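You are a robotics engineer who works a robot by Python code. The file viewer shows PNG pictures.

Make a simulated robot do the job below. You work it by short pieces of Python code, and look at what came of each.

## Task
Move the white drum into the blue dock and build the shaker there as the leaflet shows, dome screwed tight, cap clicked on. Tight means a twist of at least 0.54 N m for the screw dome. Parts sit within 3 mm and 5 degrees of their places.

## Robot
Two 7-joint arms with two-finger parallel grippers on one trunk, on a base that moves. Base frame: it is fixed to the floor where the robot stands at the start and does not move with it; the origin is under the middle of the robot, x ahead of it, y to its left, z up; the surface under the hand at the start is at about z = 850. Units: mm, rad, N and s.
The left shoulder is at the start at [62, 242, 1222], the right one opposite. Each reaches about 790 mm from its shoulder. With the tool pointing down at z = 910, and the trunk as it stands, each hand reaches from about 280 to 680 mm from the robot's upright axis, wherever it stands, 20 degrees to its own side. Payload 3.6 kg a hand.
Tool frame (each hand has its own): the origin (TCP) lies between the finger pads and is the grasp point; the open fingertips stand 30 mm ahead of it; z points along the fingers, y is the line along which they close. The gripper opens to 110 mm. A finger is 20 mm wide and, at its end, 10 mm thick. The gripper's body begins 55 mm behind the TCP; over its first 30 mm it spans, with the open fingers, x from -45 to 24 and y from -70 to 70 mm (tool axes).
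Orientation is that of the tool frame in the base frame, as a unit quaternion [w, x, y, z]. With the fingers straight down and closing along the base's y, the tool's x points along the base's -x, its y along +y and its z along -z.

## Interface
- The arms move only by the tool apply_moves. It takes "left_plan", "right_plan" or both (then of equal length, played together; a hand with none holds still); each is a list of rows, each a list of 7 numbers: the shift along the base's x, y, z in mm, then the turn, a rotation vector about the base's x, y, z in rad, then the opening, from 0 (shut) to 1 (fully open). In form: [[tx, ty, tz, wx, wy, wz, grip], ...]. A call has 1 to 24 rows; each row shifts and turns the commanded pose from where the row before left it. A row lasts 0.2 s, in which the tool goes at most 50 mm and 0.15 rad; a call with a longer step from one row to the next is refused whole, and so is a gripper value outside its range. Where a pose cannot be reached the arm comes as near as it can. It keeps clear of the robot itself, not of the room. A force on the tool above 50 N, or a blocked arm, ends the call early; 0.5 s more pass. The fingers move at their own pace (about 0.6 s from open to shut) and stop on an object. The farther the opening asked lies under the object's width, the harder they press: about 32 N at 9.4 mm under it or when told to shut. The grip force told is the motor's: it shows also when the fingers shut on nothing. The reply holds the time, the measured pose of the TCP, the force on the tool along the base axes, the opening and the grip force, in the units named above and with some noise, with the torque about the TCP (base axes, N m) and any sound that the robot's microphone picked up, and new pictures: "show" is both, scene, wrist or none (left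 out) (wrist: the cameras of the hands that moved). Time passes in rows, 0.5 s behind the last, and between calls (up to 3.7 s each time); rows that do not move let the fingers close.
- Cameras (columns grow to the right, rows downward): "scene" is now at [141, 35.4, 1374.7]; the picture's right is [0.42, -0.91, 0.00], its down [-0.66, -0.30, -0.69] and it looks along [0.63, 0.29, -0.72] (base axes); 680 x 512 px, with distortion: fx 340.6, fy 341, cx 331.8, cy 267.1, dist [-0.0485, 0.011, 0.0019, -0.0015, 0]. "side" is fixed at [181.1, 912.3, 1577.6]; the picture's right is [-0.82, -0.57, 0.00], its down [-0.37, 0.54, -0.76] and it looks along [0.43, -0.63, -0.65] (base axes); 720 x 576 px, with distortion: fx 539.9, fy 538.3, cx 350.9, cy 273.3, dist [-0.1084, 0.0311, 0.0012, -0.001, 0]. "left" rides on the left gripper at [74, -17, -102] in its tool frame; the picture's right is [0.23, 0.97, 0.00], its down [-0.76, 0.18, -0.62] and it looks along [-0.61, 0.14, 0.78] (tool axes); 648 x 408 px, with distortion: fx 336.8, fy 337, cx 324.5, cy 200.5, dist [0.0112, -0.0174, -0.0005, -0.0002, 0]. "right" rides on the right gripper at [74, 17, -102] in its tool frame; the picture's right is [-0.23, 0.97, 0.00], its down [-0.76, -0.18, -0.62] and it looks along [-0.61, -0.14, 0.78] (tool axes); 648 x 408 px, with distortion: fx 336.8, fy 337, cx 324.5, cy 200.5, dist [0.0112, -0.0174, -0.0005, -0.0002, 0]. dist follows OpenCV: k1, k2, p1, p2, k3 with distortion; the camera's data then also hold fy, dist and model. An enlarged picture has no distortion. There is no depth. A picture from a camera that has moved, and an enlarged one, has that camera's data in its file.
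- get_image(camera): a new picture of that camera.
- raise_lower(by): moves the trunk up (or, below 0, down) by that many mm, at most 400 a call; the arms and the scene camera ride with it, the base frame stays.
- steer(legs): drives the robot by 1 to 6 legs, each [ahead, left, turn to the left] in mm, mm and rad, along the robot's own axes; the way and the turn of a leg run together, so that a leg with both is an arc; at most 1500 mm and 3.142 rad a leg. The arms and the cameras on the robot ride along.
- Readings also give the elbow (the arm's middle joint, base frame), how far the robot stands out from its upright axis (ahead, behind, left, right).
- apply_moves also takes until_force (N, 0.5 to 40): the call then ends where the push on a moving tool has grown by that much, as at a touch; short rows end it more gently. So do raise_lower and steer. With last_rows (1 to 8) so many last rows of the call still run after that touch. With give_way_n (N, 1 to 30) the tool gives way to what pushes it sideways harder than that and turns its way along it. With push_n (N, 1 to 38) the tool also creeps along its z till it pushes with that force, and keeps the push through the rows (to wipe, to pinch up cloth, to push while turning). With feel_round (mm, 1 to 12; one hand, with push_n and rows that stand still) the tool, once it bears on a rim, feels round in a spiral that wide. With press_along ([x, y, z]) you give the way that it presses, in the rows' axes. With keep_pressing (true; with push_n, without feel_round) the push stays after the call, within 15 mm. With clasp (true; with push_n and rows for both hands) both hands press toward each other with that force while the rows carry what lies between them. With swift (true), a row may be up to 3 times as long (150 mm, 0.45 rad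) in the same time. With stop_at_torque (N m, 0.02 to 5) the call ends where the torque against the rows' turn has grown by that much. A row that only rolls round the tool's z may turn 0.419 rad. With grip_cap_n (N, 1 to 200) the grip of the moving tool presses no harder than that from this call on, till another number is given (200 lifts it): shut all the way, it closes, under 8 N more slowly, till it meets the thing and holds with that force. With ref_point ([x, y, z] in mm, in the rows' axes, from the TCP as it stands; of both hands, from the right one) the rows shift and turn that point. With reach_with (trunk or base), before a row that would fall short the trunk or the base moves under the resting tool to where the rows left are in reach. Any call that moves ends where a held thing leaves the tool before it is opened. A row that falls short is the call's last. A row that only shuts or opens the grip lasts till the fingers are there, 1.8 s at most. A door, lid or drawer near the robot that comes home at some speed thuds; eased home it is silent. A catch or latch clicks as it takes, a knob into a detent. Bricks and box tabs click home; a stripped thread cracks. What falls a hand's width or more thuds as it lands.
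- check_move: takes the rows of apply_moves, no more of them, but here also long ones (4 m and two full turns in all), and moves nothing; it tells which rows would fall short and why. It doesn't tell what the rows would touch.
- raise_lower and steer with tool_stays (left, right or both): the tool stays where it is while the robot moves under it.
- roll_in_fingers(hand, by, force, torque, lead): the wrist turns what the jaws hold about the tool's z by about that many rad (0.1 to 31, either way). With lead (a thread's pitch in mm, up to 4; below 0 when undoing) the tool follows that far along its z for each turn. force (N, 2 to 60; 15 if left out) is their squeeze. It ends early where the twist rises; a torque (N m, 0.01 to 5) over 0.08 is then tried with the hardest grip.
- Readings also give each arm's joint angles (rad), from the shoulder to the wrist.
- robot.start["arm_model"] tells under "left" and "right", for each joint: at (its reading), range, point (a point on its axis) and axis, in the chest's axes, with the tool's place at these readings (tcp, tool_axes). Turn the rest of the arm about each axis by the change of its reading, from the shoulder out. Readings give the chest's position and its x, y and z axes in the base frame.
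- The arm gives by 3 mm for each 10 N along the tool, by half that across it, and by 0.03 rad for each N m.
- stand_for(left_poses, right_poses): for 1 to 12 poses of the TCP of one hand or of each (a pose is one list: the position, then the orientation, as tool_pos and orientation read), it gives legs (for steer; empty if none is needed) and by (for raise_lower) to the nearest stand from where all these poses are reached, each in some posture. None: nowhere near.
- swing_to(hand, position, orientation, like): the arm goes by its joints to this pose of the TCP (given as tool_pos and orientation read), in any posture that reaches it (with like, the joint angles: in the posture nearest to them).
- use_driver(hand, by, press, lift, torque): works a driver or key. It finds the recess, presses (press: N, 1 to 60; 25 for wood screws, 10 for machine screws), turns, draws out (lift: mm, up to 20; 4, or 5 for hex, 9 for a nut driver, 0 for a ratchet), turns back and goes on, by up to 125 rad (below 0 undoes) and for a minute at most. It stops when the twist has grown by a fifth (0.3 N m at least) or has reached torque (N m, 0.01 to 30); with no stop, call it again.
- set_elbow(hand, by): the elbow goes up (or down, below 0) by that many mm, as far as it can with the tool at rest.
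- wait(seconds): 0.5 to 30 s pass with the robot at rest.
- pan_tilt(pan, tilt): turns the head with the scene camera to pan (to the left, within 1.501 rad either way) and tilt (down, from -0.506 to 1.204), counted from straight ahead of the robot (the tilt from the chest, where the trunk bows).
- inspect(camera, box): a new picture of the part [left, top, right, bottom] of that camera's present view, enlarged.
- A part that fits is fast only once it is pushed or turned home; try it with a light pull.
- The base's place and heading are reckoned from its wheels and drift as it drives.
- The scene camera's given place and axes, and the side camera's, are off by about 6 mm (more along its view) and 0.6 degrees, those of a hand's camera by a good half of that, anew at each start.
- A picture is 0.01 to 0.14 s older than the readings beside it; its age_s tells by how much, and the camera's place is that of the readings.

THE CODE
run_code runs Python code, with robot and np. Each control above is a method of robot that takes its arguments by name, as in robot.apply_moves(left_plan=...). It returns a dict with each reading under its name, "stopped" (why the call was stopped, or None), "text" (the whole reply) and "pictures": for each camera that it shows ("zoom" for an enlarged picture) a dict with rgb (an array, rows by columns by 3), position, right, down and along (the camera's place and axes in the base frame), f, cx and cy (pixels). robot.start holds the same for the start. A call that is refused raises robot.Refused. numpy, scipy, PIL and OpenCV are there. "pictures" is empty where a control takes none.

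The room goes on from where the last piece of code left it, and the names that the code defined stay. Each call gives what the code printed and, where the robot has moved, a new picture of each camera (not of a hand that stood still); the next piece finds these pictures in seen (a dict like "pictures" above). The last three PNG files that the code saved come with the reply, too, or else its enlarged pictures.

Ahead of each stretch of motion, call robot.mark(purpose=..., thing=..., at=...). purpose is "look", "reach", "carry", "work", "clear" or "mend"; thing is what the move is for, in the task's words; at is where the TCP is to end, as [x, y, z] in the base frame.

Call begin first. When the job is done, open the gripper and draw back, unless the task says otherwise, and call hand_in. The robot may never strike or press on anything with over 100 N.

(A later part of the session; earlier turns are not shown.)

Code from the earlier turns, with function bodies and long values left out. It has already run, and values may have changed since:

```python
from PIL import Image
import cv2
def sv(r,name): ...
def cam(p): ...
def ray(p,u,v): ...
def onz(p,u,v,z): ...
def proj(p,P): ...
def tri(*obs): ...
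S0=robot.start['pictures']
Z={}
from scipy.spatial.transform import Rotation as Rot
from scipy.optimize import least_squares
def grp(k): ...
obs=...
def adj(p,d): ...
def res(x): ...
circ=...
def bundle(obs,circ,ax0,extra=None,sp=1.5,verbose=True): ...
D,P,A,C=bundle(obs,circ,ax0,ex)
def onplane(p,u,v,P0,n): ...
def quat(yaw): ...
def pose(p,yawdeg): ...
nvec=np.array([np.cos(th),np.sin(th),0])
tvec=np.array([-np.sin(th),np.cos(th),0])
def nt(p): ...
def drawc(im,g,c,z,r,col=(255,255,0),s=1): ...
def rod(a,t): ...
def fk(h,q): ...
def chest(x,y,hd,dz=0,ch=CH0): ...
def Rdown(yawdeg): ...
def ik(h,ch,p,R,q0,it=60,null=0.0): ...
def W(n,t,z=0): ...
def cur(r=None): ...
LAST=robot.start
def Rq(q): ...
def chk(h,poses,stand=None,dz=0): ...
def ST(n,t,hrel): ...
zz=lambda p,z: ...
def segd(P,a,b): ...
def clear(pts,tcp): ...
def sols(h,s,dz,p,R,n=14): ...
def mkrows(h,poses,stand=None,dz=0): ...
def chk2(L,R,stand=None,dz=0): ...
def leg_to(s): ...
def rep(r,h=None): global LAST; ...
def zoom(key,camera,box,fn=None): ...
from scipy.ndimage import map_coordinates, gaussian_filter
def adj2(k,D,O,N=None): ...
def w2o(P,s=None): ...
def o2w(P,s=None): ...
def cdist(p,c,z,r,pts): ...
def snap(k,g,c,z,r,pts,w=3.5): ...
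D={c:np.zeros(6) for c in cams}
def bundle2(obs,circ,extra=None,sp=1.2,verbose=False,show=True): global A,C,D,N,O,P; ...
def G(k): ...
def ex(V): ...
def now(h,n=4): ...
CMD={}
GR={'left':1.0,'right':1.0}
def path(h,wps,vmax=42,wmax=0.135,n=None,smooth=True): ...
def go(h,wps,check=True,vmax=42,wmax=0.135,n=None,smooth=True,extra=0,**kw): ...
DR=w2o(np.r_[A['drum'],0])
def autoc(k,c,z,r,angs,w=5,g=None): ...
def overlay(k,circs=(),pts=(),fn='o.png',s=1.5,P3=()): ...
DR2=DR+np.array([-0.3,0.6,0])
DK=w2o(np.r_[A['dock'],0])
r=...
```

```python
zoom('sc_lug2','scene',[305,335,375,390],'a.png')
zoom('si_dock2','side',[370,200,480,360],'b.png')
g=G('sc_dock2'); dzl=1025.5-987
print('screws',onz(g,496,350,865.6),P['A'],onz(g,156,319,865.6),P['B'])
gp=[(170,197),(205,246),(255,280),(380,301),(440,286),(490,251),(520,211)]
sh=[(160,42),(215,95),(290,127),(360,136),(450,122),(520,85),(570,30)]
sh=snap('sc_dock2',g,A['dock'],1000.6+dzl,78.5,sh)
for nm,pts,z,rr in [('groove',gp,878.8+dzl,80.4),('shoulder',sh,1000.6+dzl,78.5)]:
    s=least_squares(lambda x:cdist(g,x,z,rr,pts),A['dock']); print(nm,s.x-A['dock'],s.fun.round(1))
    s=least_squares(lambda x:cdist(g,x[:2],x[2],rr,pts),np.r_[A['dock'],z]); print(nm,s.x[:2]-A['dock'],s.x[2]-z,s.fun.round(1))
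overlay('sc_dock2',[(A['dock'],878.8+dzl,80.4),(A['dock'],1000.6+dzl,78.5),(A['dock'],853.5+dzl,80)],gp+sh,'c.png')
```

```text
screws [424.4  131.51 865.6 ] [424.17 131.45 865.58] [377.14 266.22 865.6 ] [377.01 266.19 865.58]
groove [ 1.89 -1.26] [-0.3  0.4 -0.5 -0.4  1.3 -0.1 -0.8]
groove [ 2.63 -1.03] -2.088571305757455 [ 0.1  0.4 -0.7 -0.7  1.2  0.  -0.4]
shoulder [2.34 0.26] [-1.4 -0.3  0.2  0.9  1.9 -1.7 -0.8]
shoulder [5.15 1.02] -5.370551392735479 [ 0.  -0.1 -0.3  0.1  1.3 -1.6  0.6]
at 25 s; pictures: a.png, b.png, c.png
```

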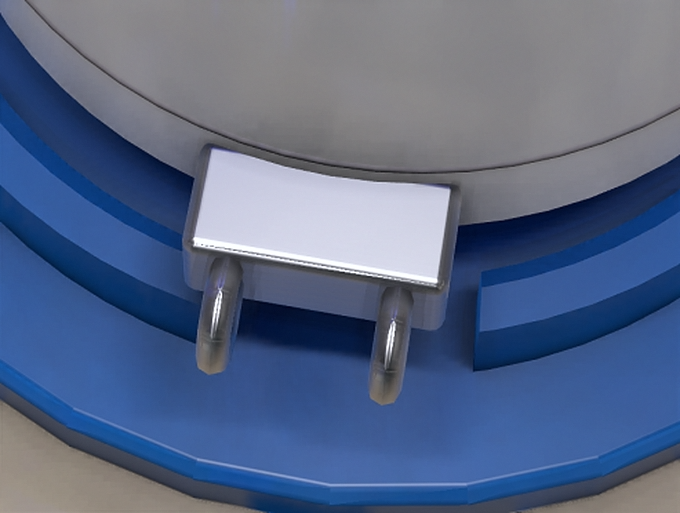

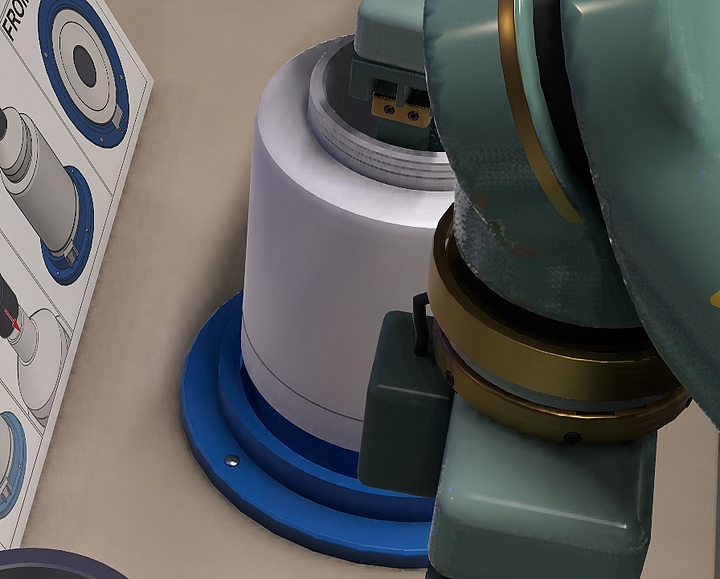

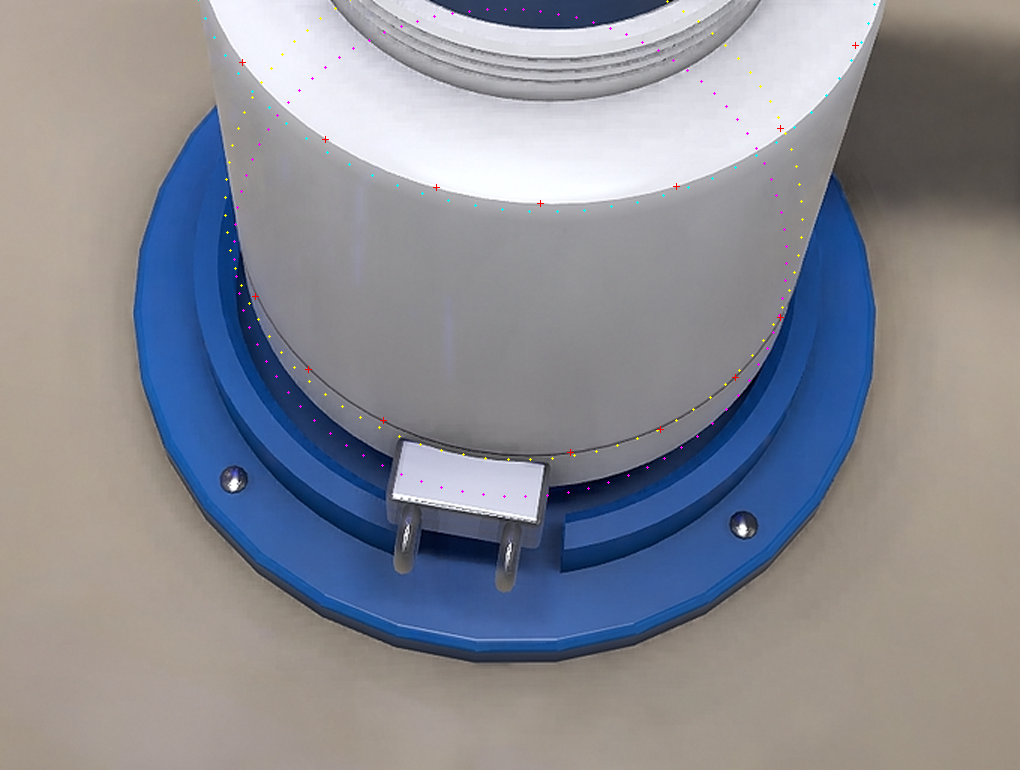

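```python
g=G('sc_lug2'); g2=G('si_dock2')
gp2=[(20,5),(100,73),(200,125),(330,163),(430,173),(550,158),(670,115)]
gp3=[(246,342),(262,372),(300,400),(360,421)]
f_=lambda x:np.r_[cdist(g,x[:2],x[2],80.4,gp2)/2.3,cdist(G('sc_dock2'),x[:2],x[2],80.4,gp),cdist(g2,x[:2],x[2],80.4,gp3)]
s=least_squares(f_,np.r_[A['dock'],917]); print(s.x[:2]-A['dock'],s.x[2],s.fun.round(1)); cen=s.x
for z in (cen[2]-2,cen[2]-4):
    a=onz(g,186,246,z); b=onz(g,445,288,z); m=(a+b)/2; d=a-b
    print(z,'w',np.linalg.norm(d),'edge normal',np.degrees(np.arctan2(d[1],d[0]))+90,'mid ang',np.degrees(np.arctan2(m[1]-cen[1],m[0]-cen[0]))+360,'r',np.linalg.norm(m[:2]-cen[:2]))
a=onz(g,474,371,864.7); print(a,P['gRout_bot'])
```

```text
[ 2.99 -0.91] 913.930414402738 [ 2.   0.6 -1.1 -1.   0.2  0.5  1.6  0.1  0.2 -1.  -1.1  0.9 -0.1 -0.3
 -0.3  2.5  0.4 -2.5]
911.930414402738 w 39.0250858059701 edge normal 195.21209623558707 mid ang 195.18433814246973 r 95.64323819023397
909.930414402738 w 39.19694127324749 edge normal 195.21209623558704 mid ang 195.1345900576498 r 94.87331683794568
[391.07 172.67 864.7 ] [391.17 172.43 864.66]
at 25 s; pictures: none, as the robot has not moved
```

```python
p0=CMD['right'][0]; p1=p0+[-2.6,0.9,-2]
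r=go('right',[(p1,Rdown(-170.3+4.1),None),(p1+[0,0,-29],None,None)],vmax=6,wmax=0.04,smooth=False,until_force=9)
zoom('sc_lug3','scene',[305,335,375,390],'a.png');
```

```text
t 29.4 stopped: None
right [466.4, 222.1, 999.2] yaw -166.1 z [-0.003, 0.008, -1.0] F [1.1, 0.3, 5.7] T [-0.55, -0.22, -0.03] gap 65.4 grip 0.0 elb [521.9, -64.8, 1177.2] q [1.538, 0.234, -1.51, 1.766, -2.356, 1.976, 0.97]
  > right joints allow a turn about the tool's z of: [2.269, -4.189]
base [81.3, 84.3, 0.337] chest [120.0, 97.2, 1223.2]
at 30 s; pictures: scene, right, side, a.png
```

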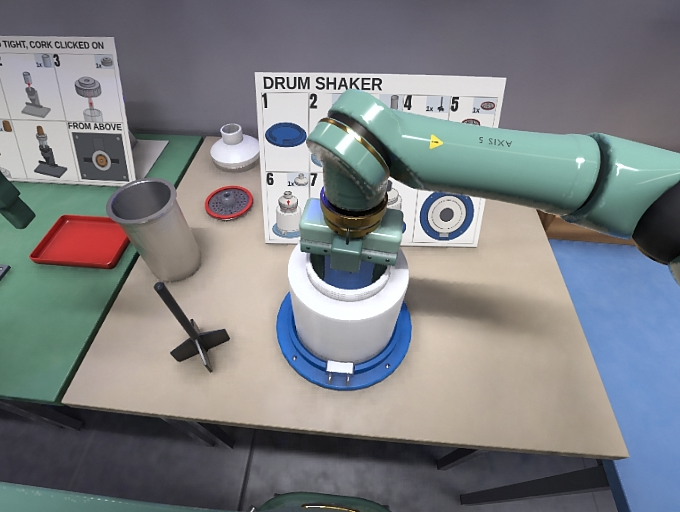

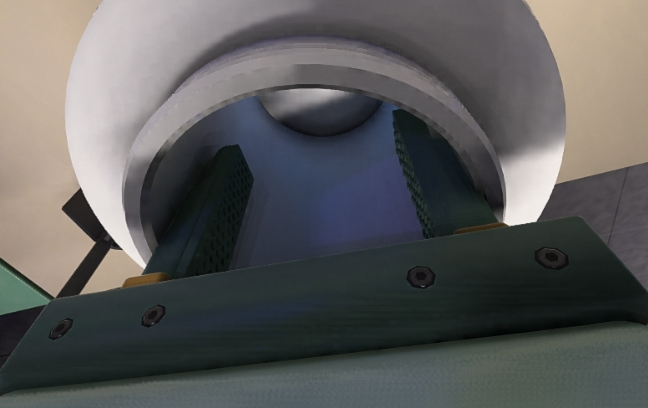

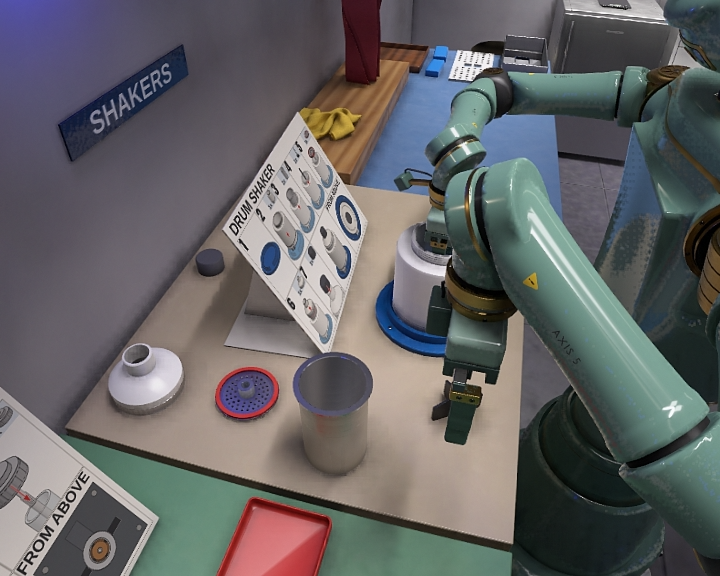

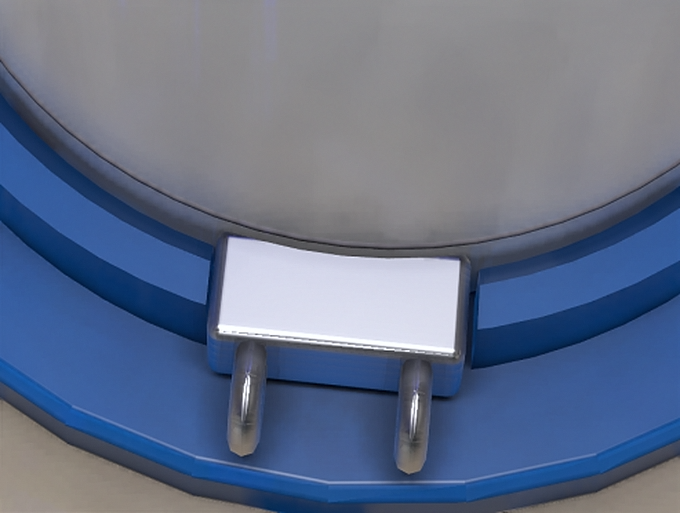

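```python
def go2(Lw,Rw,check=True,**kw):
    a,_=path('left',Lw); b,_=path('right',Rw); n=max(len(a),len(b))
    a,ea=path('left',Lw,n=n); b,eb=path('right',Rw,n=n)
    if check:
        t=robot.check_move(left_plan=a,right_plan=b)['text']
        if 'every row' not in t: print('NOT RUN',t); return None
    r=robot.apply_moves(left_plan=a,right_plan=b,**kw); rep(r)
    for h,e in (('left',ea),('right',eb)):
        GR[h]=e[2]; CMD[h]=(e[0],e[1]) if not r['stopped'] else (np.array(r[h+'_tool_pos']),Rq(r[h+'_orientation']))
    return r
PK=W(450,-270,1130)
robot.mark(purpose='clear',thing='white drum',at=[465,222,1095])
rows=[[0,0,2,0,0,0,0.4],[0,0,15,0,0,0,0.4],[0,0,40,0,0,0,0.4],[0,0,40,0,0,0,0.4]]
r=robot.apply_moves(right_plan=[[0,0,0,0,0,0,0.4]]+rows); rep(r,'right'); GR['right']=0.4
CMD['right']=(CMD['right'][0]+[0,0,97],CMD['right'][1])
CU=w2o(np.r_[A['cup'],0])
robot.mark(purpose='reach',thing='metal liner',at=[float(CU[0]),float(CU[1]),982])
r=go2([(zz(CU*0.8+CMD['left'][0]*0.2,1115),Rdown(19.4),0.36),(zz(CU,1066),Rdown(19.4),0.33)],[(PK,Rdown(-166),0.4)])
```

```text
t 31.4 stopped: None
right [466.9, 221.4, 1094.5] yaw -166.1 z [-0.004, 0.002, -1.0] F [-0.3, -0.3, 0.0] T [0.01, 0.03, -0.03] gap 44.1 grip 0.0 elb [524.2, -59.8, 1239.9] q [1.737, 0.225, -1.428, 1.754, -2.218, 2.114, 0.906]
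  > right joints allow a turn about the tool's z of: [2.443, -4.014]
base [81.3, 84.4, 0.337] chest [120.0, 97.5, 1223.1]
t 34.4 stopped: None
left [452.8, 563.2, 1064.9] yaw 19.5 z [-0.003, 0.004, -1.0] F [0.8, -1.4, 0.3] T [0.0, 0.01, 0.0] gap 36.8 grip 0.0 elb [177.2, 617.5, 1182.9] q [1.447, 0.913, -1.119, 1.609, 2.286, -2.325, 1.503]
right [514.2, -106.2, 1129.7] yaw -166.1 z [-0.004, 0.002, -1.0] F [-0.9, 0.4, 0.1] T [0.0, 0.02, -0.01] gap 44.1 grip 0.1 elb [412.4, -365.8, 1246.0] q [1.873, 1.318, -1.412, 2.248, -2.129, 2.262, 0.244]
  > left joints allow a turn about the tool's z of: [4.887, -1.745]
  > right joints allow a turn about the tool's z of: [3.142, -3.316]
base [81.3, 84.3, 0.337] chest [120.3, 98.5, 1224.2]
at 34 s; pictures: scene, right, left, side
```

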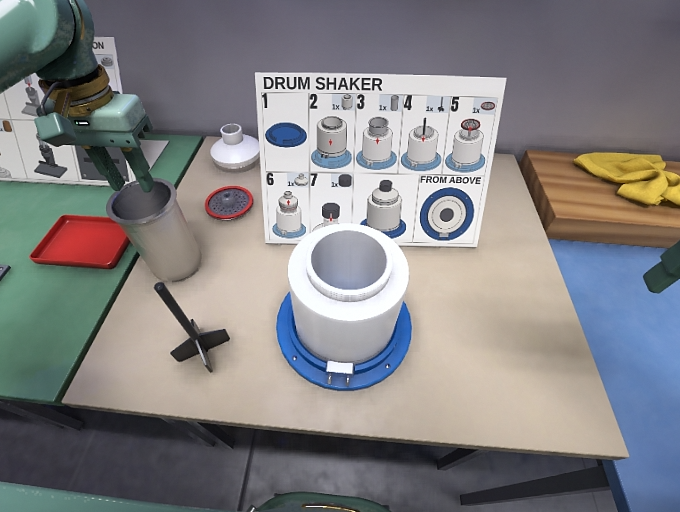

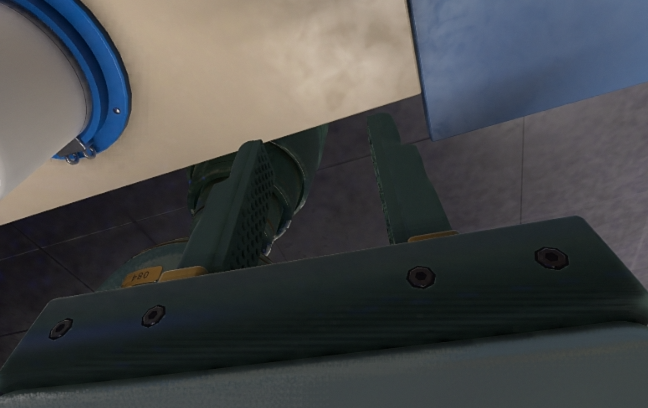

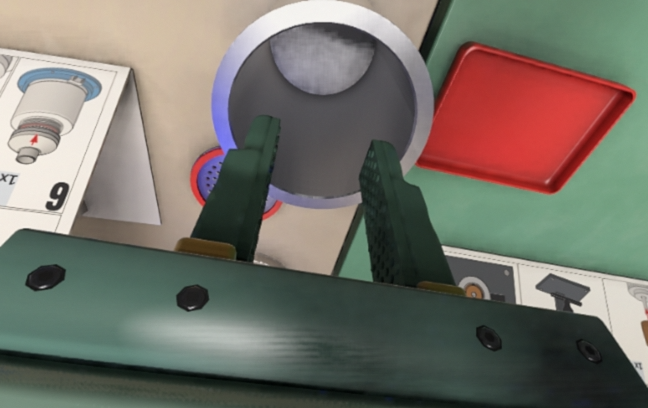

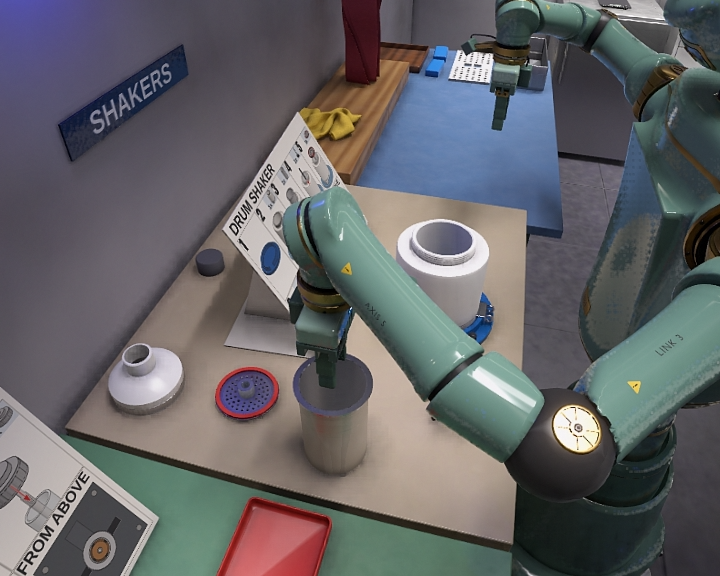

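```python
zoom('l_cup2','left',[150,0,490,215])
zoom('sc_neck','scene',[275,212,425,322])
zoom('si_neck','side',[385,205,505,300])
A['drum2']=A['dock'].copy()
circ['cup_o'][3]['l_cup2']=autoc('l_cup2',A['cup'],*C['cup_o'],[70,85,100,115,130,145,160,175,235,250,265,280,295,20,10],w=8)
circ['cup_i'][3]['l_cup2']=autoc('l_cup2',A['cup'],*C['cup_i'],[85,100,115,130,145,160,175,190,205,220,235,250,265,280,295],w=8)
circ['dr_in'][3]['r_drum2']=autoc('r_drum2',A['drum'],*C['dr_in'],[0,345,75,90,105,120,135,150,165,180,195,210,225,240,255,270,285],w=5)
ang=np.arange(0,360,20)
circ['d2_in']=('drum2',1029.9,47.7,{k:autoc(k,A['drum2'],1029.9,47.7,ang,w=6) for k in ('sc_neck','si_neck')})
overlay('l_cup2',[(A['cup'],*C['cup_o']),(A['cup'],*C['cup_i']),(A['cup'],857,44)],circ['cup_o'][3]['l_cup2']+circ['cup_i'][3]['l_cup2'],'a.png')
for k,fn in (('sc_neck','b.png'),('si_neck','c.png')): overlay(k,[(A['drum2'],1029.9,47.7),(A['drum2'],1011.8,78.5)],circ['d2_in'][3][k],fn)
```

```text
at 34 s; pictures: a.png, b.png, c.png
```

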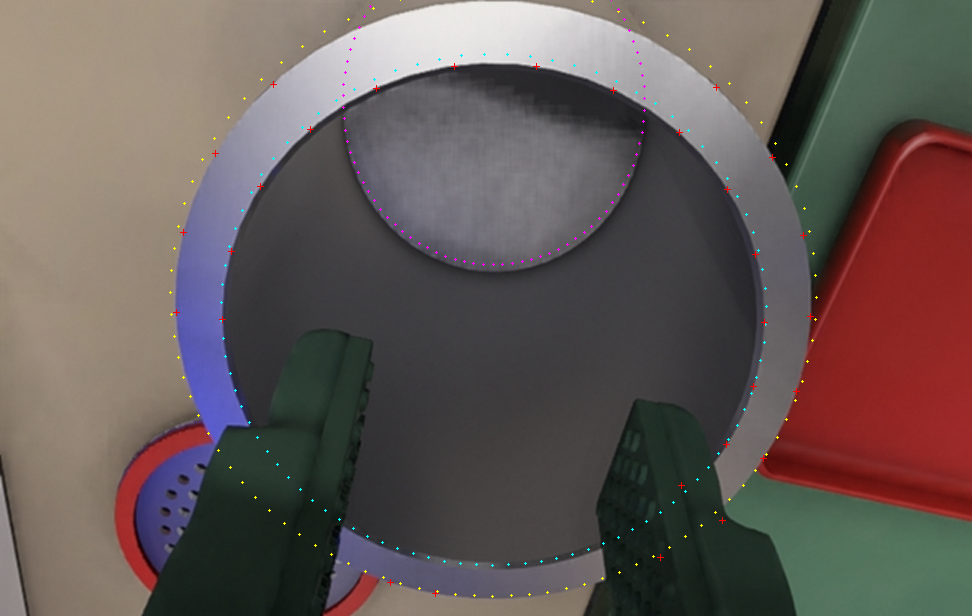

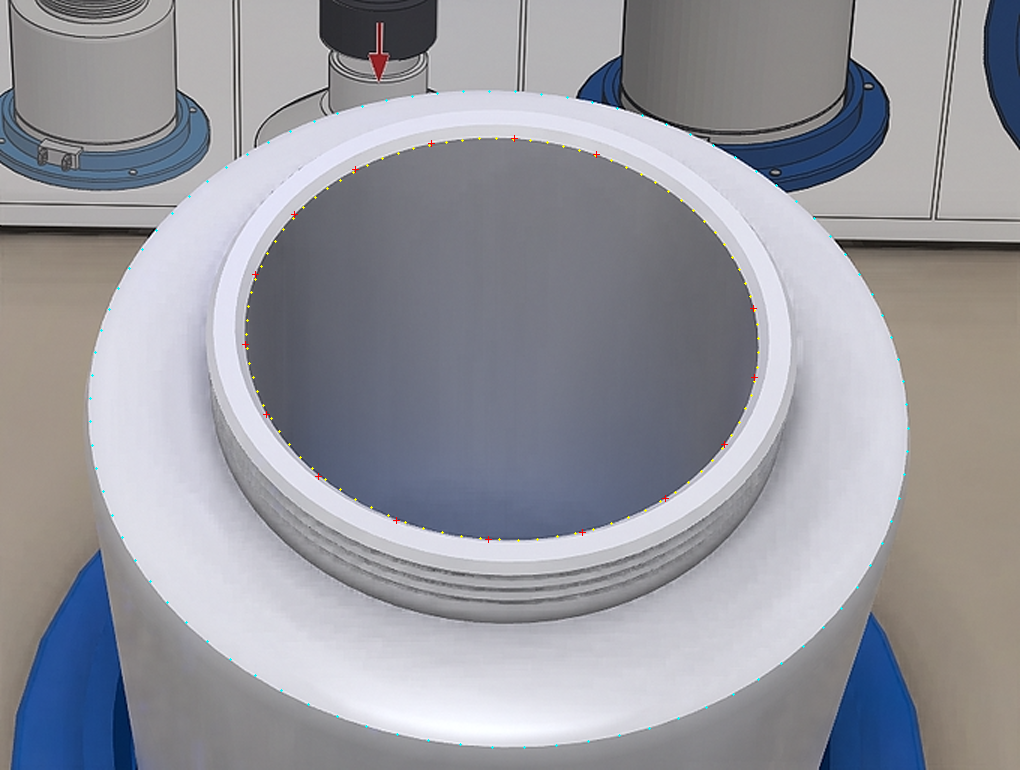

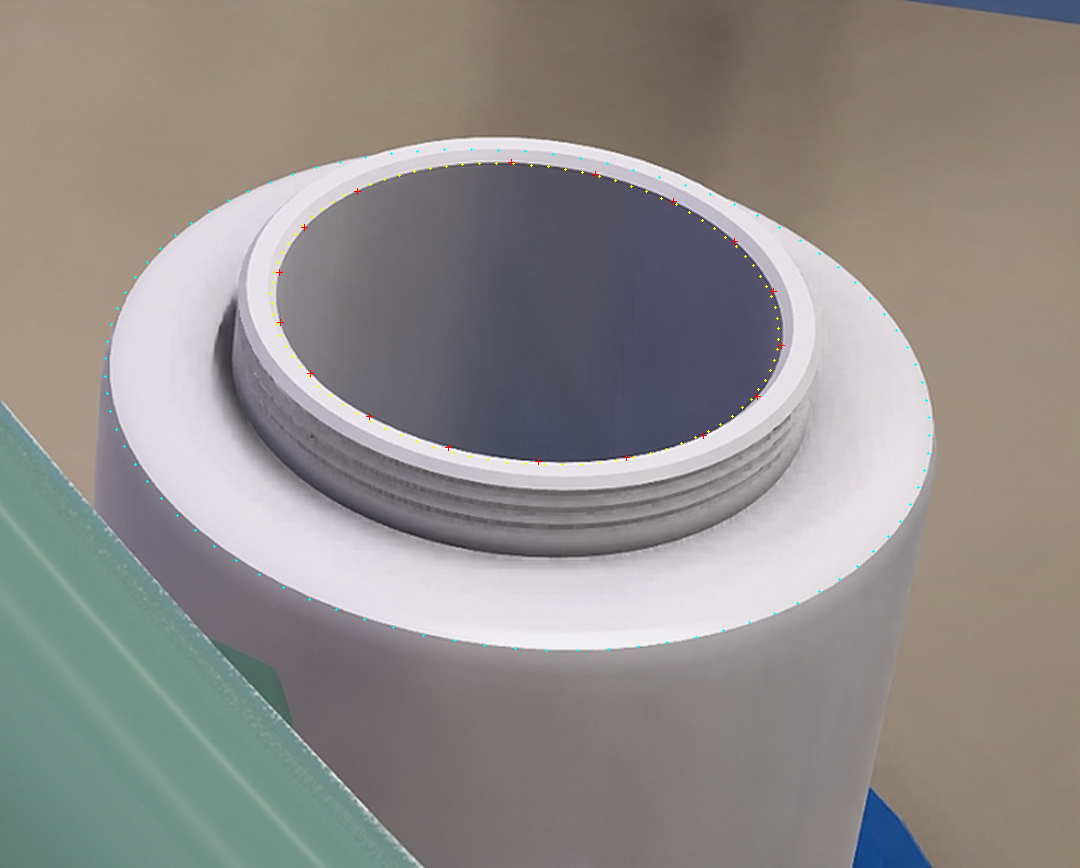

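```python
def mount(p,r,h):
    R=Rq(r[h+'_orientation']); return R.T@(p['position']-np.array(r[h+'_tool_pos'])),R.T@np.array([p['right'],p['down'],p['along']]).T
MN={}
for h in ('left','right'):
    a=mount(S0[h],robot.start,h); b=mount(seen[h],LAST,h); print(h,a[0],b[0]); MN[h]=(np.array([73.6,-17 if h=='left' else 17,-102.3]),Rot.from_matrix([a[1],b[1]]).mean().as_matrix())
def toolpose(k,h=None):
    p=Z[k]; h=h or grp(k); M=np.array([p['right'],p['down'],p['along']]).T; R=M@MN[h][1].T
    return p['position']-R@MN[h][0],R
def camtool(h,p,D):
    d=D[h]; q={a:p[a] for a in p if a!='rgb'}; M=MN[h][1]
    q['position']=MN[h][0]+M@d[:3]; q['right'],q['down'],q['along']=(M@Rot.from_rotvec(d[3:]).as_matrix()).T; return q
def blob(im,u,v,w=22):
    x0=max(0,u-w); sub=im[v-w:v+w,x0:u+w].astype(float)
    m=((sub[...,1]-sub[...,0])<np.median(sub[...,1]-sub[...,0])*0.35).astype(np.uint8)
    m=cv2.morphologyEx(m,cv2.MORPH_CLOSE,np.ones((3,3),np.uint8))
    n,lab,st,ce=cv2.connectedComponentsWithStats(m); i=lab[w,u-x0]
    return ce[i]+[x0,v-w]
SCR={'right':[(60,328),(152,315),(421,277),(551,258)],'left':[(589,351),(488,338),(192,297),(45,277)]}
for h in SCR: print(h,[blob(S0[h]['rgb'],u,v).round(1) for u,v in SCR[h]])
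for h in SCR: print(h,[onplane(camtool(h,S0[h],D),u,v,[17,0,0],np.array([1,0,0])).round(1) for u,v in SCR[h]])
T=np.array([346.2,32.6,1181.7])
for uv in [(141,39),(315,84)]: print(onplane(G('sc_fing'),*uv,T-[17,0,0],np.array([1,0,0]))-T)
```

```text
left [  73.4   -16.49 -102.53] [  72.2   -16.54 -101.08]
right [  72.4   17.  -102.3] [  74.3    18.12 -101.62]
right [array([ 60.5, 328.6]), array([153.2, 315.5]), array([420.5, 276.9]), array([551.1, 257.9])]
left [array([589.1, 351.3]), array([488.3, 338.6]), array([192. , 297.7]), array([ 45.3, 277.1])]
right [array([ 17. , -56.2, -61.7]), array([ 17. , -32.7, -61.6]), array([ 17. ,  25.1, -61.8]), array([ 17. ,  48.6, -61.8])]
left [array([ 17. ,  52.1, -62.4]), array([ 17. ,  28.6, -62.5]), array([ 17. , -28.4, -62.4]), array([ 17. , -51.8, -62.5])]
[-17.   -26.5   63.87]
[-17.   -47.99  63.7 ]
at 34 s; pictures: none, as the robot has not moved
```

```python
SCRp={h:[blob(S0[h]['rgb'],u,v) for u,v in SCR[h]] for h in SCR}
P['scr1']=np.array([24,46.5,-66.]); P['scr2']=np.array([24,25.5,-66.]); obs['scr1']=[]; obs['scr2']=[]
def ex(V):
    P=V['P']; C=V['C']
    r=[(P['A'][2]-P['B'][2])/0.3,(P['A'][2]-P['C'][2])/0.3,(P['leafBL'][2]-852)/3,(C['cup_o'][0]-C['cup_i'][0])/0.3,(P['gRout_bot'][2]-C['dk_ib'][0])/0.3,(P['gLout_bot'][2]-C['dk_ib'][0])/0.3]
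    m=np.array([1,-1,1]); a,b=P['scr1'],P['scr2']
    r+=[(a[0]-b[0])/.1,(a[2]-b[2])/.1,(a[0]-24)/3]
    r+=list((proj(camtool('right',S0['right'],V['D']),[a*m,b*m,b,a])-SCRp['right']).ravel()/1.0)
    r+=list((proj(camtool('left',S0['left'],V['D']),[a,b,b*m,a*m])-SCRp['left']).ravel()/1.0)
    T=np.array([346.2,32.6,1181.7]); R=Rdown(0)
    r+=list((proj(adj2('sc_fing',V['D'],V['O']),[T+R@(b*m),T+R@(a*m)])-[(141,39),(315,84)]).ravel()/6)
    r+=[(C['d2_in'][1]-C['dr_in'][1])/0.1]
    return r
g=G('l_cup2')
for n in ('cup_o','cup_i'):
    circ[n][3]['l_cup2']=[p for p in circ[n][3]['l_cup2'] if not (p[0]>420 and p[1]>310)]
bundle2(obs,circ,ex)
```

```text
scene [ 6.9 -0.2 -0.1] [-0.14  0.52  0.15]
side [-4.6  2.4 -1.9] [ 0.13 -0.14  0.17]
right [ 2.9  2.7 -0.1] [-0.1  0.1  0. ]
left [0.6 0.6 5.4] [-0.1   0.26 -0.27]
odo 1 [0.9 1.6] 0.14
A [425.5 132.8 864.6]; B [378.1 267.9 864.6]; C [512.7 316.1 864.6]; pad [ 332.8  408.2 1036.2]; boss [631.9 568.5 879.6]; dome [782.5 650.6 931.5]; gRout_bot [392.4 173.9 863.7]; gRin_bot [403.3 177.5 863.7]; leafBL [567.6 437.5 852.8]; gLout_bot [378.1 214.6 863.7]; scr1 [ 23.1  45.4 -67.7]; scr2 [ 23.1  24.9 -67.7]
cup [455.  566.8]; dock [469.9 224. ]; drum [553.1  -2.3]; drum2 [469.1 224. ]; str [631.7 568.7]
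dr_in [1018.5   47.8]; dr_sh [1000.3   78.7]; dr_gr [878.1  80.5]; dk_ib [863.7  81.1]; cup_o [1011.8   52.8]; str_o [862.   51.7]; cup_i [1011.9   45.2]; d2_in [1029.9   47.8]
dr_in sc_drum1 [ 3.8  0.1 -0.1 -0.5  0.3 -0. ]
dr_in r_drum1 [-0.2  0.9 -0.2 -4.  -0.3 -0.5]
dr_in r_drum2 [-0.1  0.1 -0.1 -0.   0.1  0.   0.7 -0.1 -0.1 -0.2 -0.4 -0.2 -0.4  0.3
  3.1]
dr_sh sc_drum1 [ 0.   0.5 -0.7 -1.  -0.4 -0.   3.5]
dr_gr sc_drum [-0.7 -4.6 -0.6  0.8  0.5]
dk_ib sc_dock [ 0.2  0.5 -0.  -6.4  1. ]
dk_ib r_dock [-5.1 -1.8  2.7  1.  -0.1 -0.5]
dk_ib sc_dock1 [-1.7  0.8  0.1 -1.   4.1]
cup_o sc_cup [0.8 2.2 0.7 8.6]
at 34 s; pictures: none, as the robot has not moved
```

```python
CU=w2o(np.r_[A['cup'],0]); DK=w2o(np.r_[A['drum2'],0]); print(CU,DK)
r=go('left',[(zz(CU,982),None,0.33)],vmax=30)
r=robot.apply_moves(left_plan=[[0,0,0,0,0,0,0.48],[0,0,0,0,0,0,0.66]]); GR['left']=0.66
rep(r,'left')
zoom('l_hold0','left',[120,0,530,258])
if 54<r['left_finger_gap']<64:
    robot.mark(purpose='carry',thing='metal liner',at=[float(DK[0]),float(DK[1]),1005])
    r=go('left',[(zz(CU,1030),None,None),(zz(CU*0.62+DK*0.38,1160),None,None),(zz(DK,1170),Rdown(10),None)])
    zoom('l_hold1','left',[120,0,530,258])
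    zoom('sc_lin','scene',[270,120,430,330],'b.png'); zoom('si_lin','side',[385,130,505,290],'c.png')
    Image.fromarray(np.vstack([Z['l_hold0']['rgb'],Z['l_hold1']['rgb']])).save('a.png')
```

```text
[455.04 565.26   0.  ] [468.26 222.45   0.  ]
t 35.6 stopped: None
left [454.7, 563.9, 980.9] yaw 19.5 z [-0.004, 0.001, -1.0] F [-0.2, 0.2, 0.5] T [-0.02, -0.05, 0.0] gap 36.8 grip 0.1 elb [171.6, 610.7, 1142.6] q [1.227, 0.895, -1.065, 1.592, 2.018, -2.121, 1.335]
  > left joints allow a turn about the tool's z of: [4.712, -1.745]
base [81.3, 84.4, 0.337] chest [120.4, 98.5, 1224.2]
t 41.2 stopped: None
left [453.6, 565.2, 982.7] yaw 19.5 z [-0.007, 0.005, -1.0] F [0.3, 1.0, 1.2] T [0.17, 0.09, 0.0] gap 57.5 grip 0.1 elb [169.4, 611.1, 1140.0] q [1.23, 0.892, -1.066, 1.587, 2.019, -2.126, 1.339]
  > left_mean force: [-0.58, 0.11, 0.77]
  > right_mean force: [-0.07, 0.01, -0.07]
  > left joints allow a turn about the tool's z of: [4.712, -1.745]
base [81.3, 84.4, 0.337] chest [120.2, 98.4, 1224.2]
t 44.2 stopped: None
left [467.1, 220.8, 1170.0] yaw 10.2 z [0.0, 0.0, -1.0] F [-0.4, -0.5, -2.2] T [-0.01, 0.0, 0.01] gap 57.5 grip 0.1 elb [334.3, 466.3, 1289.8] q [1.885, 0.208, -1.37, 1.67, 2.592, -2.239, 2.149]
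  > left joints allow a turn about the tool's z of: [5.585, -1.571]
base [81.3, 84.4, 0.337] chest [120.1, 97.3, 1225.7]
at 45 s; pictures: scene, left, side, b.png, c.png, a.png
```

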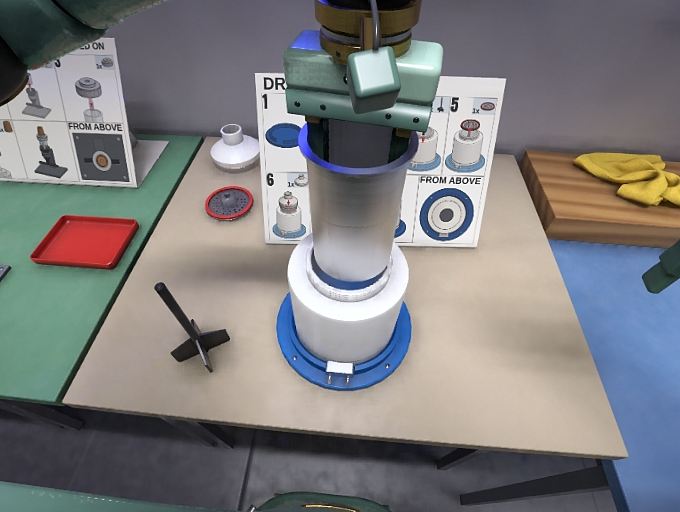

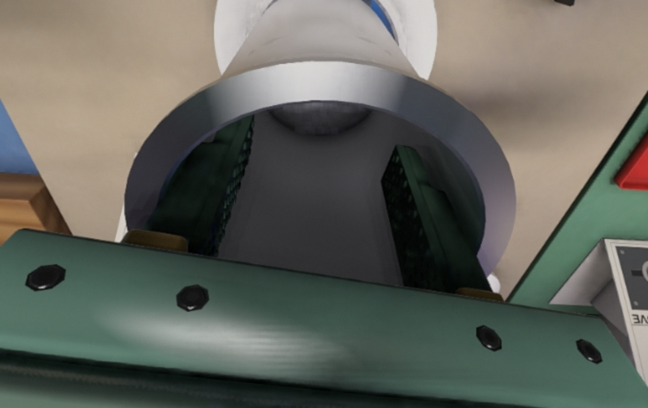

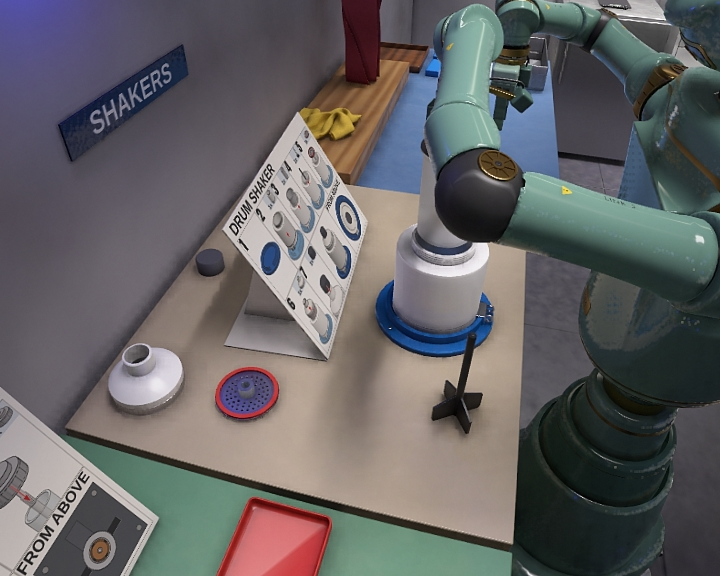

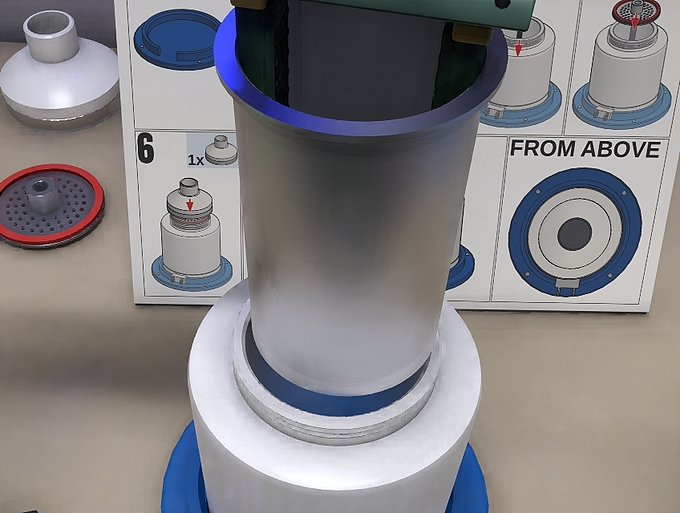

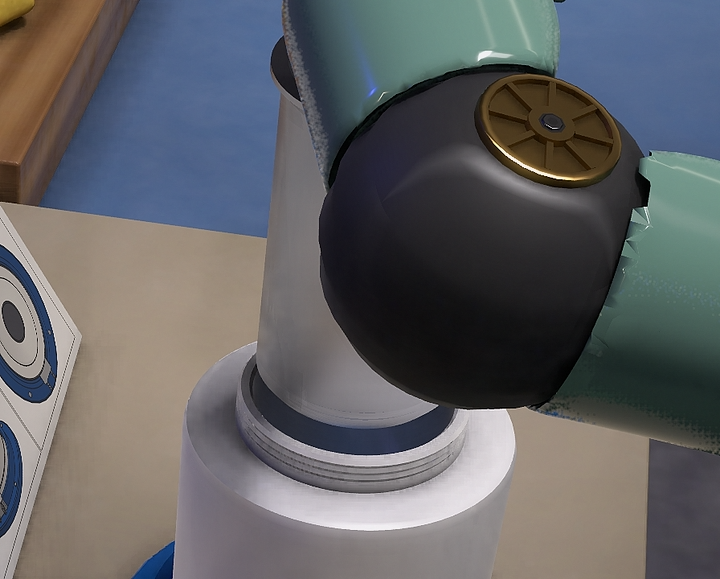

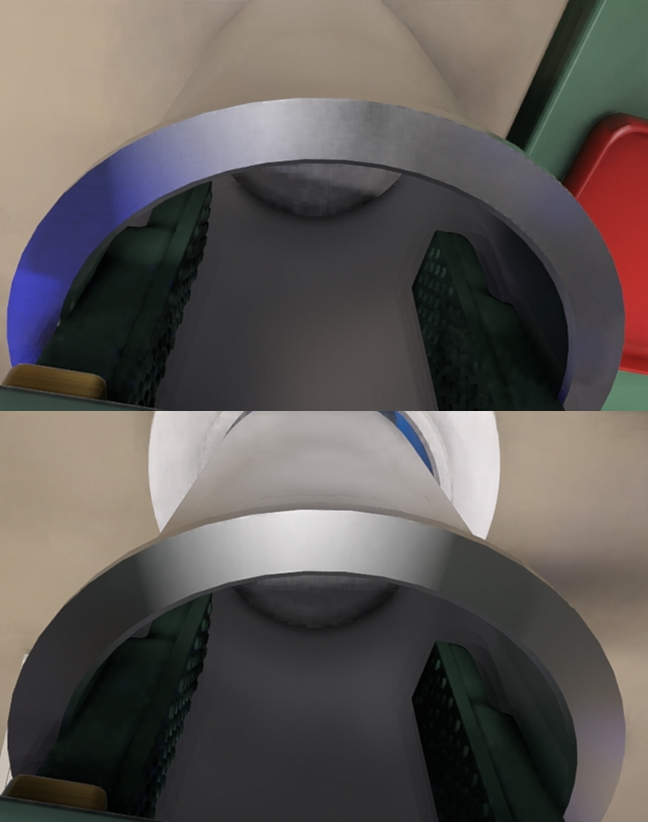

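```python
def edge_h(k,u,v,w=6):
    im=gaussian_filter(Z[k]['rgb'].astype(float),(1.2,0.7,0)); s=np.arange(-w,w+.01,.25)
    pr=np.stack([map_coordinates(im[...,c],[np.full_like(s,v),u+s],order=1) for c in range(3)],1)
    gr=np.linalg.norm(pr[4:]-pr[:-4],axis=1); return u+s[gr.argmax()+2],v
def off(k,u,v,c):
    o,d=ray(G(k),u,v); dh=d[:2]/np.linalg.norm(d[:2]); nn=np.array([-dh[1],dh[0]]); t=((c-o[:2])@dh)/np.linalg.norm(d[:2])
    return round(float((o[:2]-c)@nn),2),round(float(o[2]+t*d[2])),nn.round(2)
c=A['drum2']
for k,u,v in [('sc_lin',252,325),('sc_lin',247,265),('sc_lin',237,150),('sc_lin',444,300),('sc_lin',452,250),('sc_lin',472,150),('si_lin',257,350),('si_lin',261,300),('si_lin',273,170)]:
    e=edge_h(k,u,v); print(k,e,off(k,*e,c))
pts=autoc('sc_lin',c,1029.9,47.8,np.arange(120,290,15)); s=least_squares(lambda x:cdist(G('sc_lin'),x,1029.9,47.8,pts),c,loss='soft_l1'); print(s.x-c)
pts=autoc('si_lin',c,1029.9,47.8,np.arange(40,190,15)); s=least_squares(lambda x:cdist(G('si_lin'),x,1029.9,47.8,pts),c,loss='soft_l1'); print(s.x-c)
```

```text
sc_lin (np.float64(251.5), 325) (43.63, 1046, array([-0.49,  0.87]))
sc_lin (np.float64(246.5), 265) (44.36, 1090, array([-0.49,  0.87]))
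sc_lin (np.float64(235.5), 150) (46.03, 1156, array([-0.49,  0.87]))
sc_lin (np.float64(442.5), 300) (-49.44, 1077, array([-0.16,  0.99]))
sc_lin (np.float64(457.5), 250) (-51.02, 1111, array([-0.15,  0.99]))
sc_lin (np.float64(473.5), 150) (-48.42, 1164, array([-0.16,  0.99]))
si_lin (np.float64(256.5), 350) (47.51, 1050, array([0.9 , 0.44]))
si_lin (np.float64(260.5), 300) (47.81, 1078, array([0.9 , 0.44]))
si_lin (np.float64(272.5), 170) (47.82, 1147, array([0.9 , 0.44]))
[-0.25 -0.31]
[0.12 0.21]
at 45 s; pictures: none, as the robot has not moved
```

```python
p0,R0=CMD['left']; p1=p0+1.2*tvec-0.7*nvec+[0,0,-4]; R1=rod(nvec,0.013)@R0
r=go('left',[(p1,R1,None),(zz(p1,1001),None,None)],vmax=12,wmax=0.02,smooth=False,until_force=7)
zoom('sc_lin2','scene',[275,200,425,322],'b.png'); zoom('si_lin2','side',[385,195,505,290],'c.png');
```

```text
t 53.9 stopped: None
left [467.1, 223.6, 1003.8] yaw 10.1 z [-0.005, 0.012, -1.0] F [1.1, -0.5, 4.0] T [-0.1, 0.13, -0.04] gap 57.6 grip 0.1 elb [332.0, 476.1, 1159.3] q [1.468, 0.229, -1.419, 1.772, 2.121, -2.14, 2.093]
  > left joints allow a turn about the tool's z of: [5.411, -1.92]
base [81.3, 84.4, 0.337] chest [119.6, 97.9, 1224.3]
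at 54 s; pictures: scene, left, side, b.png, c.png
```

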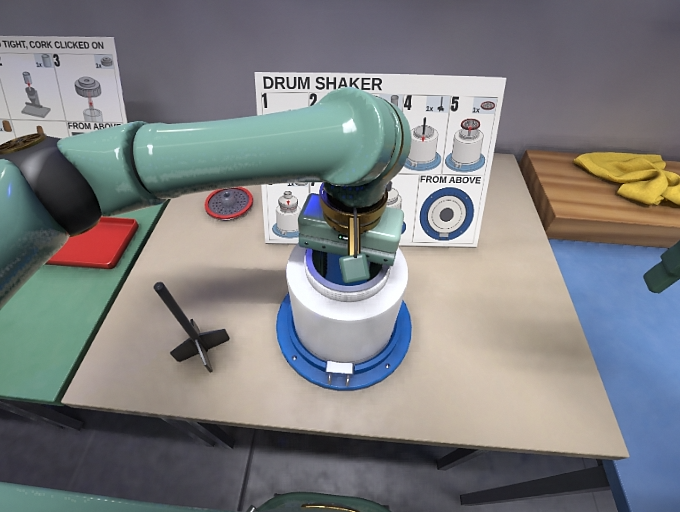

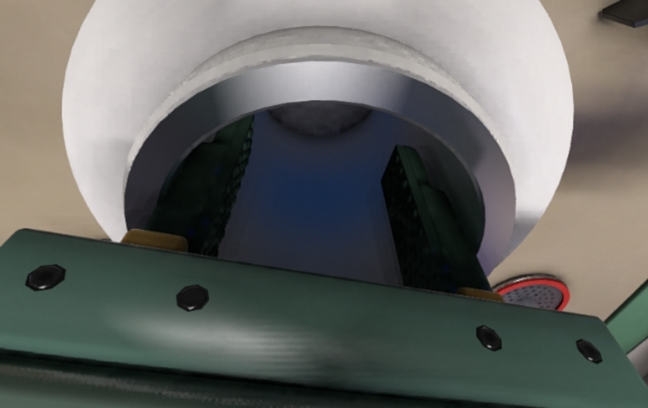

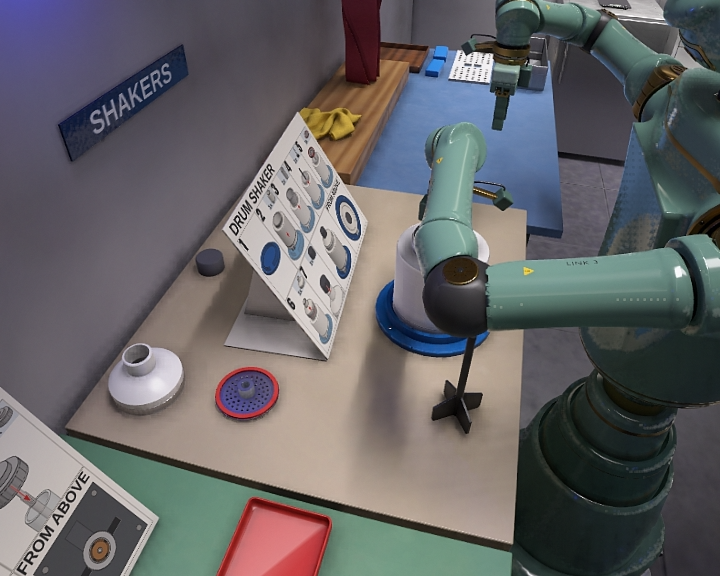

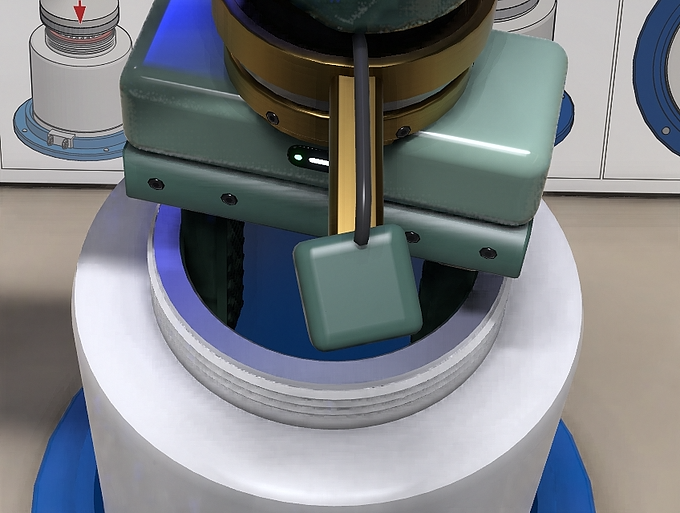

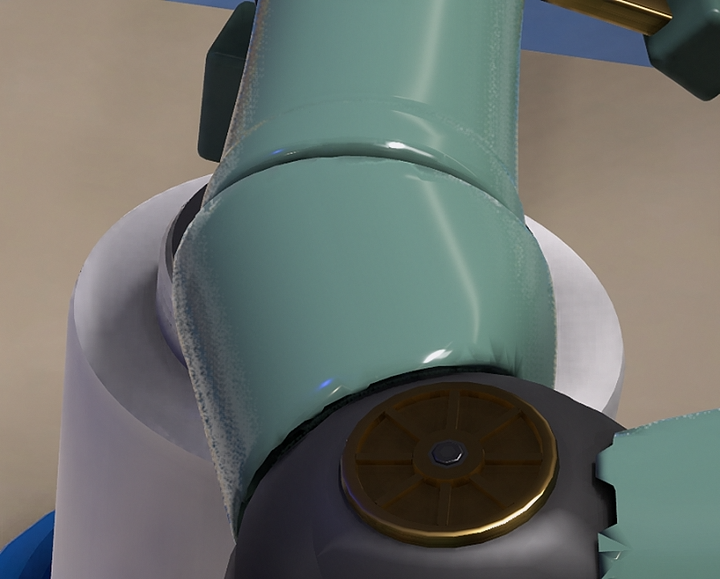

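```python
robot.mark(purpose='clear',thing='metal liner',at=[467,223,1090])
p0,R0=CMD['left']
r=robot.apply_moves(left_plan=[[0,0,0,0,0,0,0.36],[0,0,10,0,0,0,0.36],[0,0,35,0,0,0,0.36],[0,0,40,0,0,0,0.36]]); GR['left']=0.36
CMD['left']=(p0+[0,0,85],R0); rep(r,'left')
PD=w2o(P['pad']); print(PD)
robot.mark(purpose='reach',thing='paddle',at=[float(PD[0]),float(PD[1]),1021])
r=go('left',[(zz((PD+p0)/2,1100),Rdown(15),0.36),(zz(PD,1088),Rdown(19.4),0.36)])
zoom('l_pad2','left',[220,0,430,180]); zoom('sc_neck2','scene',[275,212,425,322]); zoom('si_neck2','side',[385,205,505,300])
overlay('l_pad2',P3=[P['pad'],zz(P['pad'],853)],fn='a.png')
for k,fn in (('sc_neck2','b.png'),('si_neck2','c.png')): overlay(k,[(A['drum2'],1033,52.8),(A['drum2'],1033,45.2)],fn=fn)
```

```text
t 56.2 stopped: None
left [467.5, 221.9, 1085.5] yaw 10.1 z [-0.007, 0.011, -1.0] F [-0.3, -0.2, 0.5] T [0.0, -0.02, 0.04] gap 39.6 grip 0.0 elb [339.4, 476.2, 1226.5] q [1.686, 0.222, -1.398, 1.756, 2.374, -2.189, 2.147]
  > left joints allow a turn about the tool's z of: [5.585, -1.745]
base [81.3, 84.4, 0.337] chest [120.1, 97.5, 1224.3]
[ 332.44  406.98 1036.16]
t 58.1 stopped: None
left [331.3, 407.9, 1087.0] yaw 19.0 z [0.004, 0.001, -1.0] F [-0.2, -1.1, 0.2] T [0.02, 0.01, -0.03] gap 39.6 grip 0.1 elb [153.9, 631.8, 1225.6] q [1.653, 1.012, -1.312, 2.344, 2.475, -2.173, 2.096]
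  > left joints allow a turn about the tool's z of: [5.585, -1.571]
base [81.3, 84.3, 0.337] chest [119.9, 97.5, 1224.1]
at 58 s; pictures: scene, left, side, a.png, b.png, c.png
```

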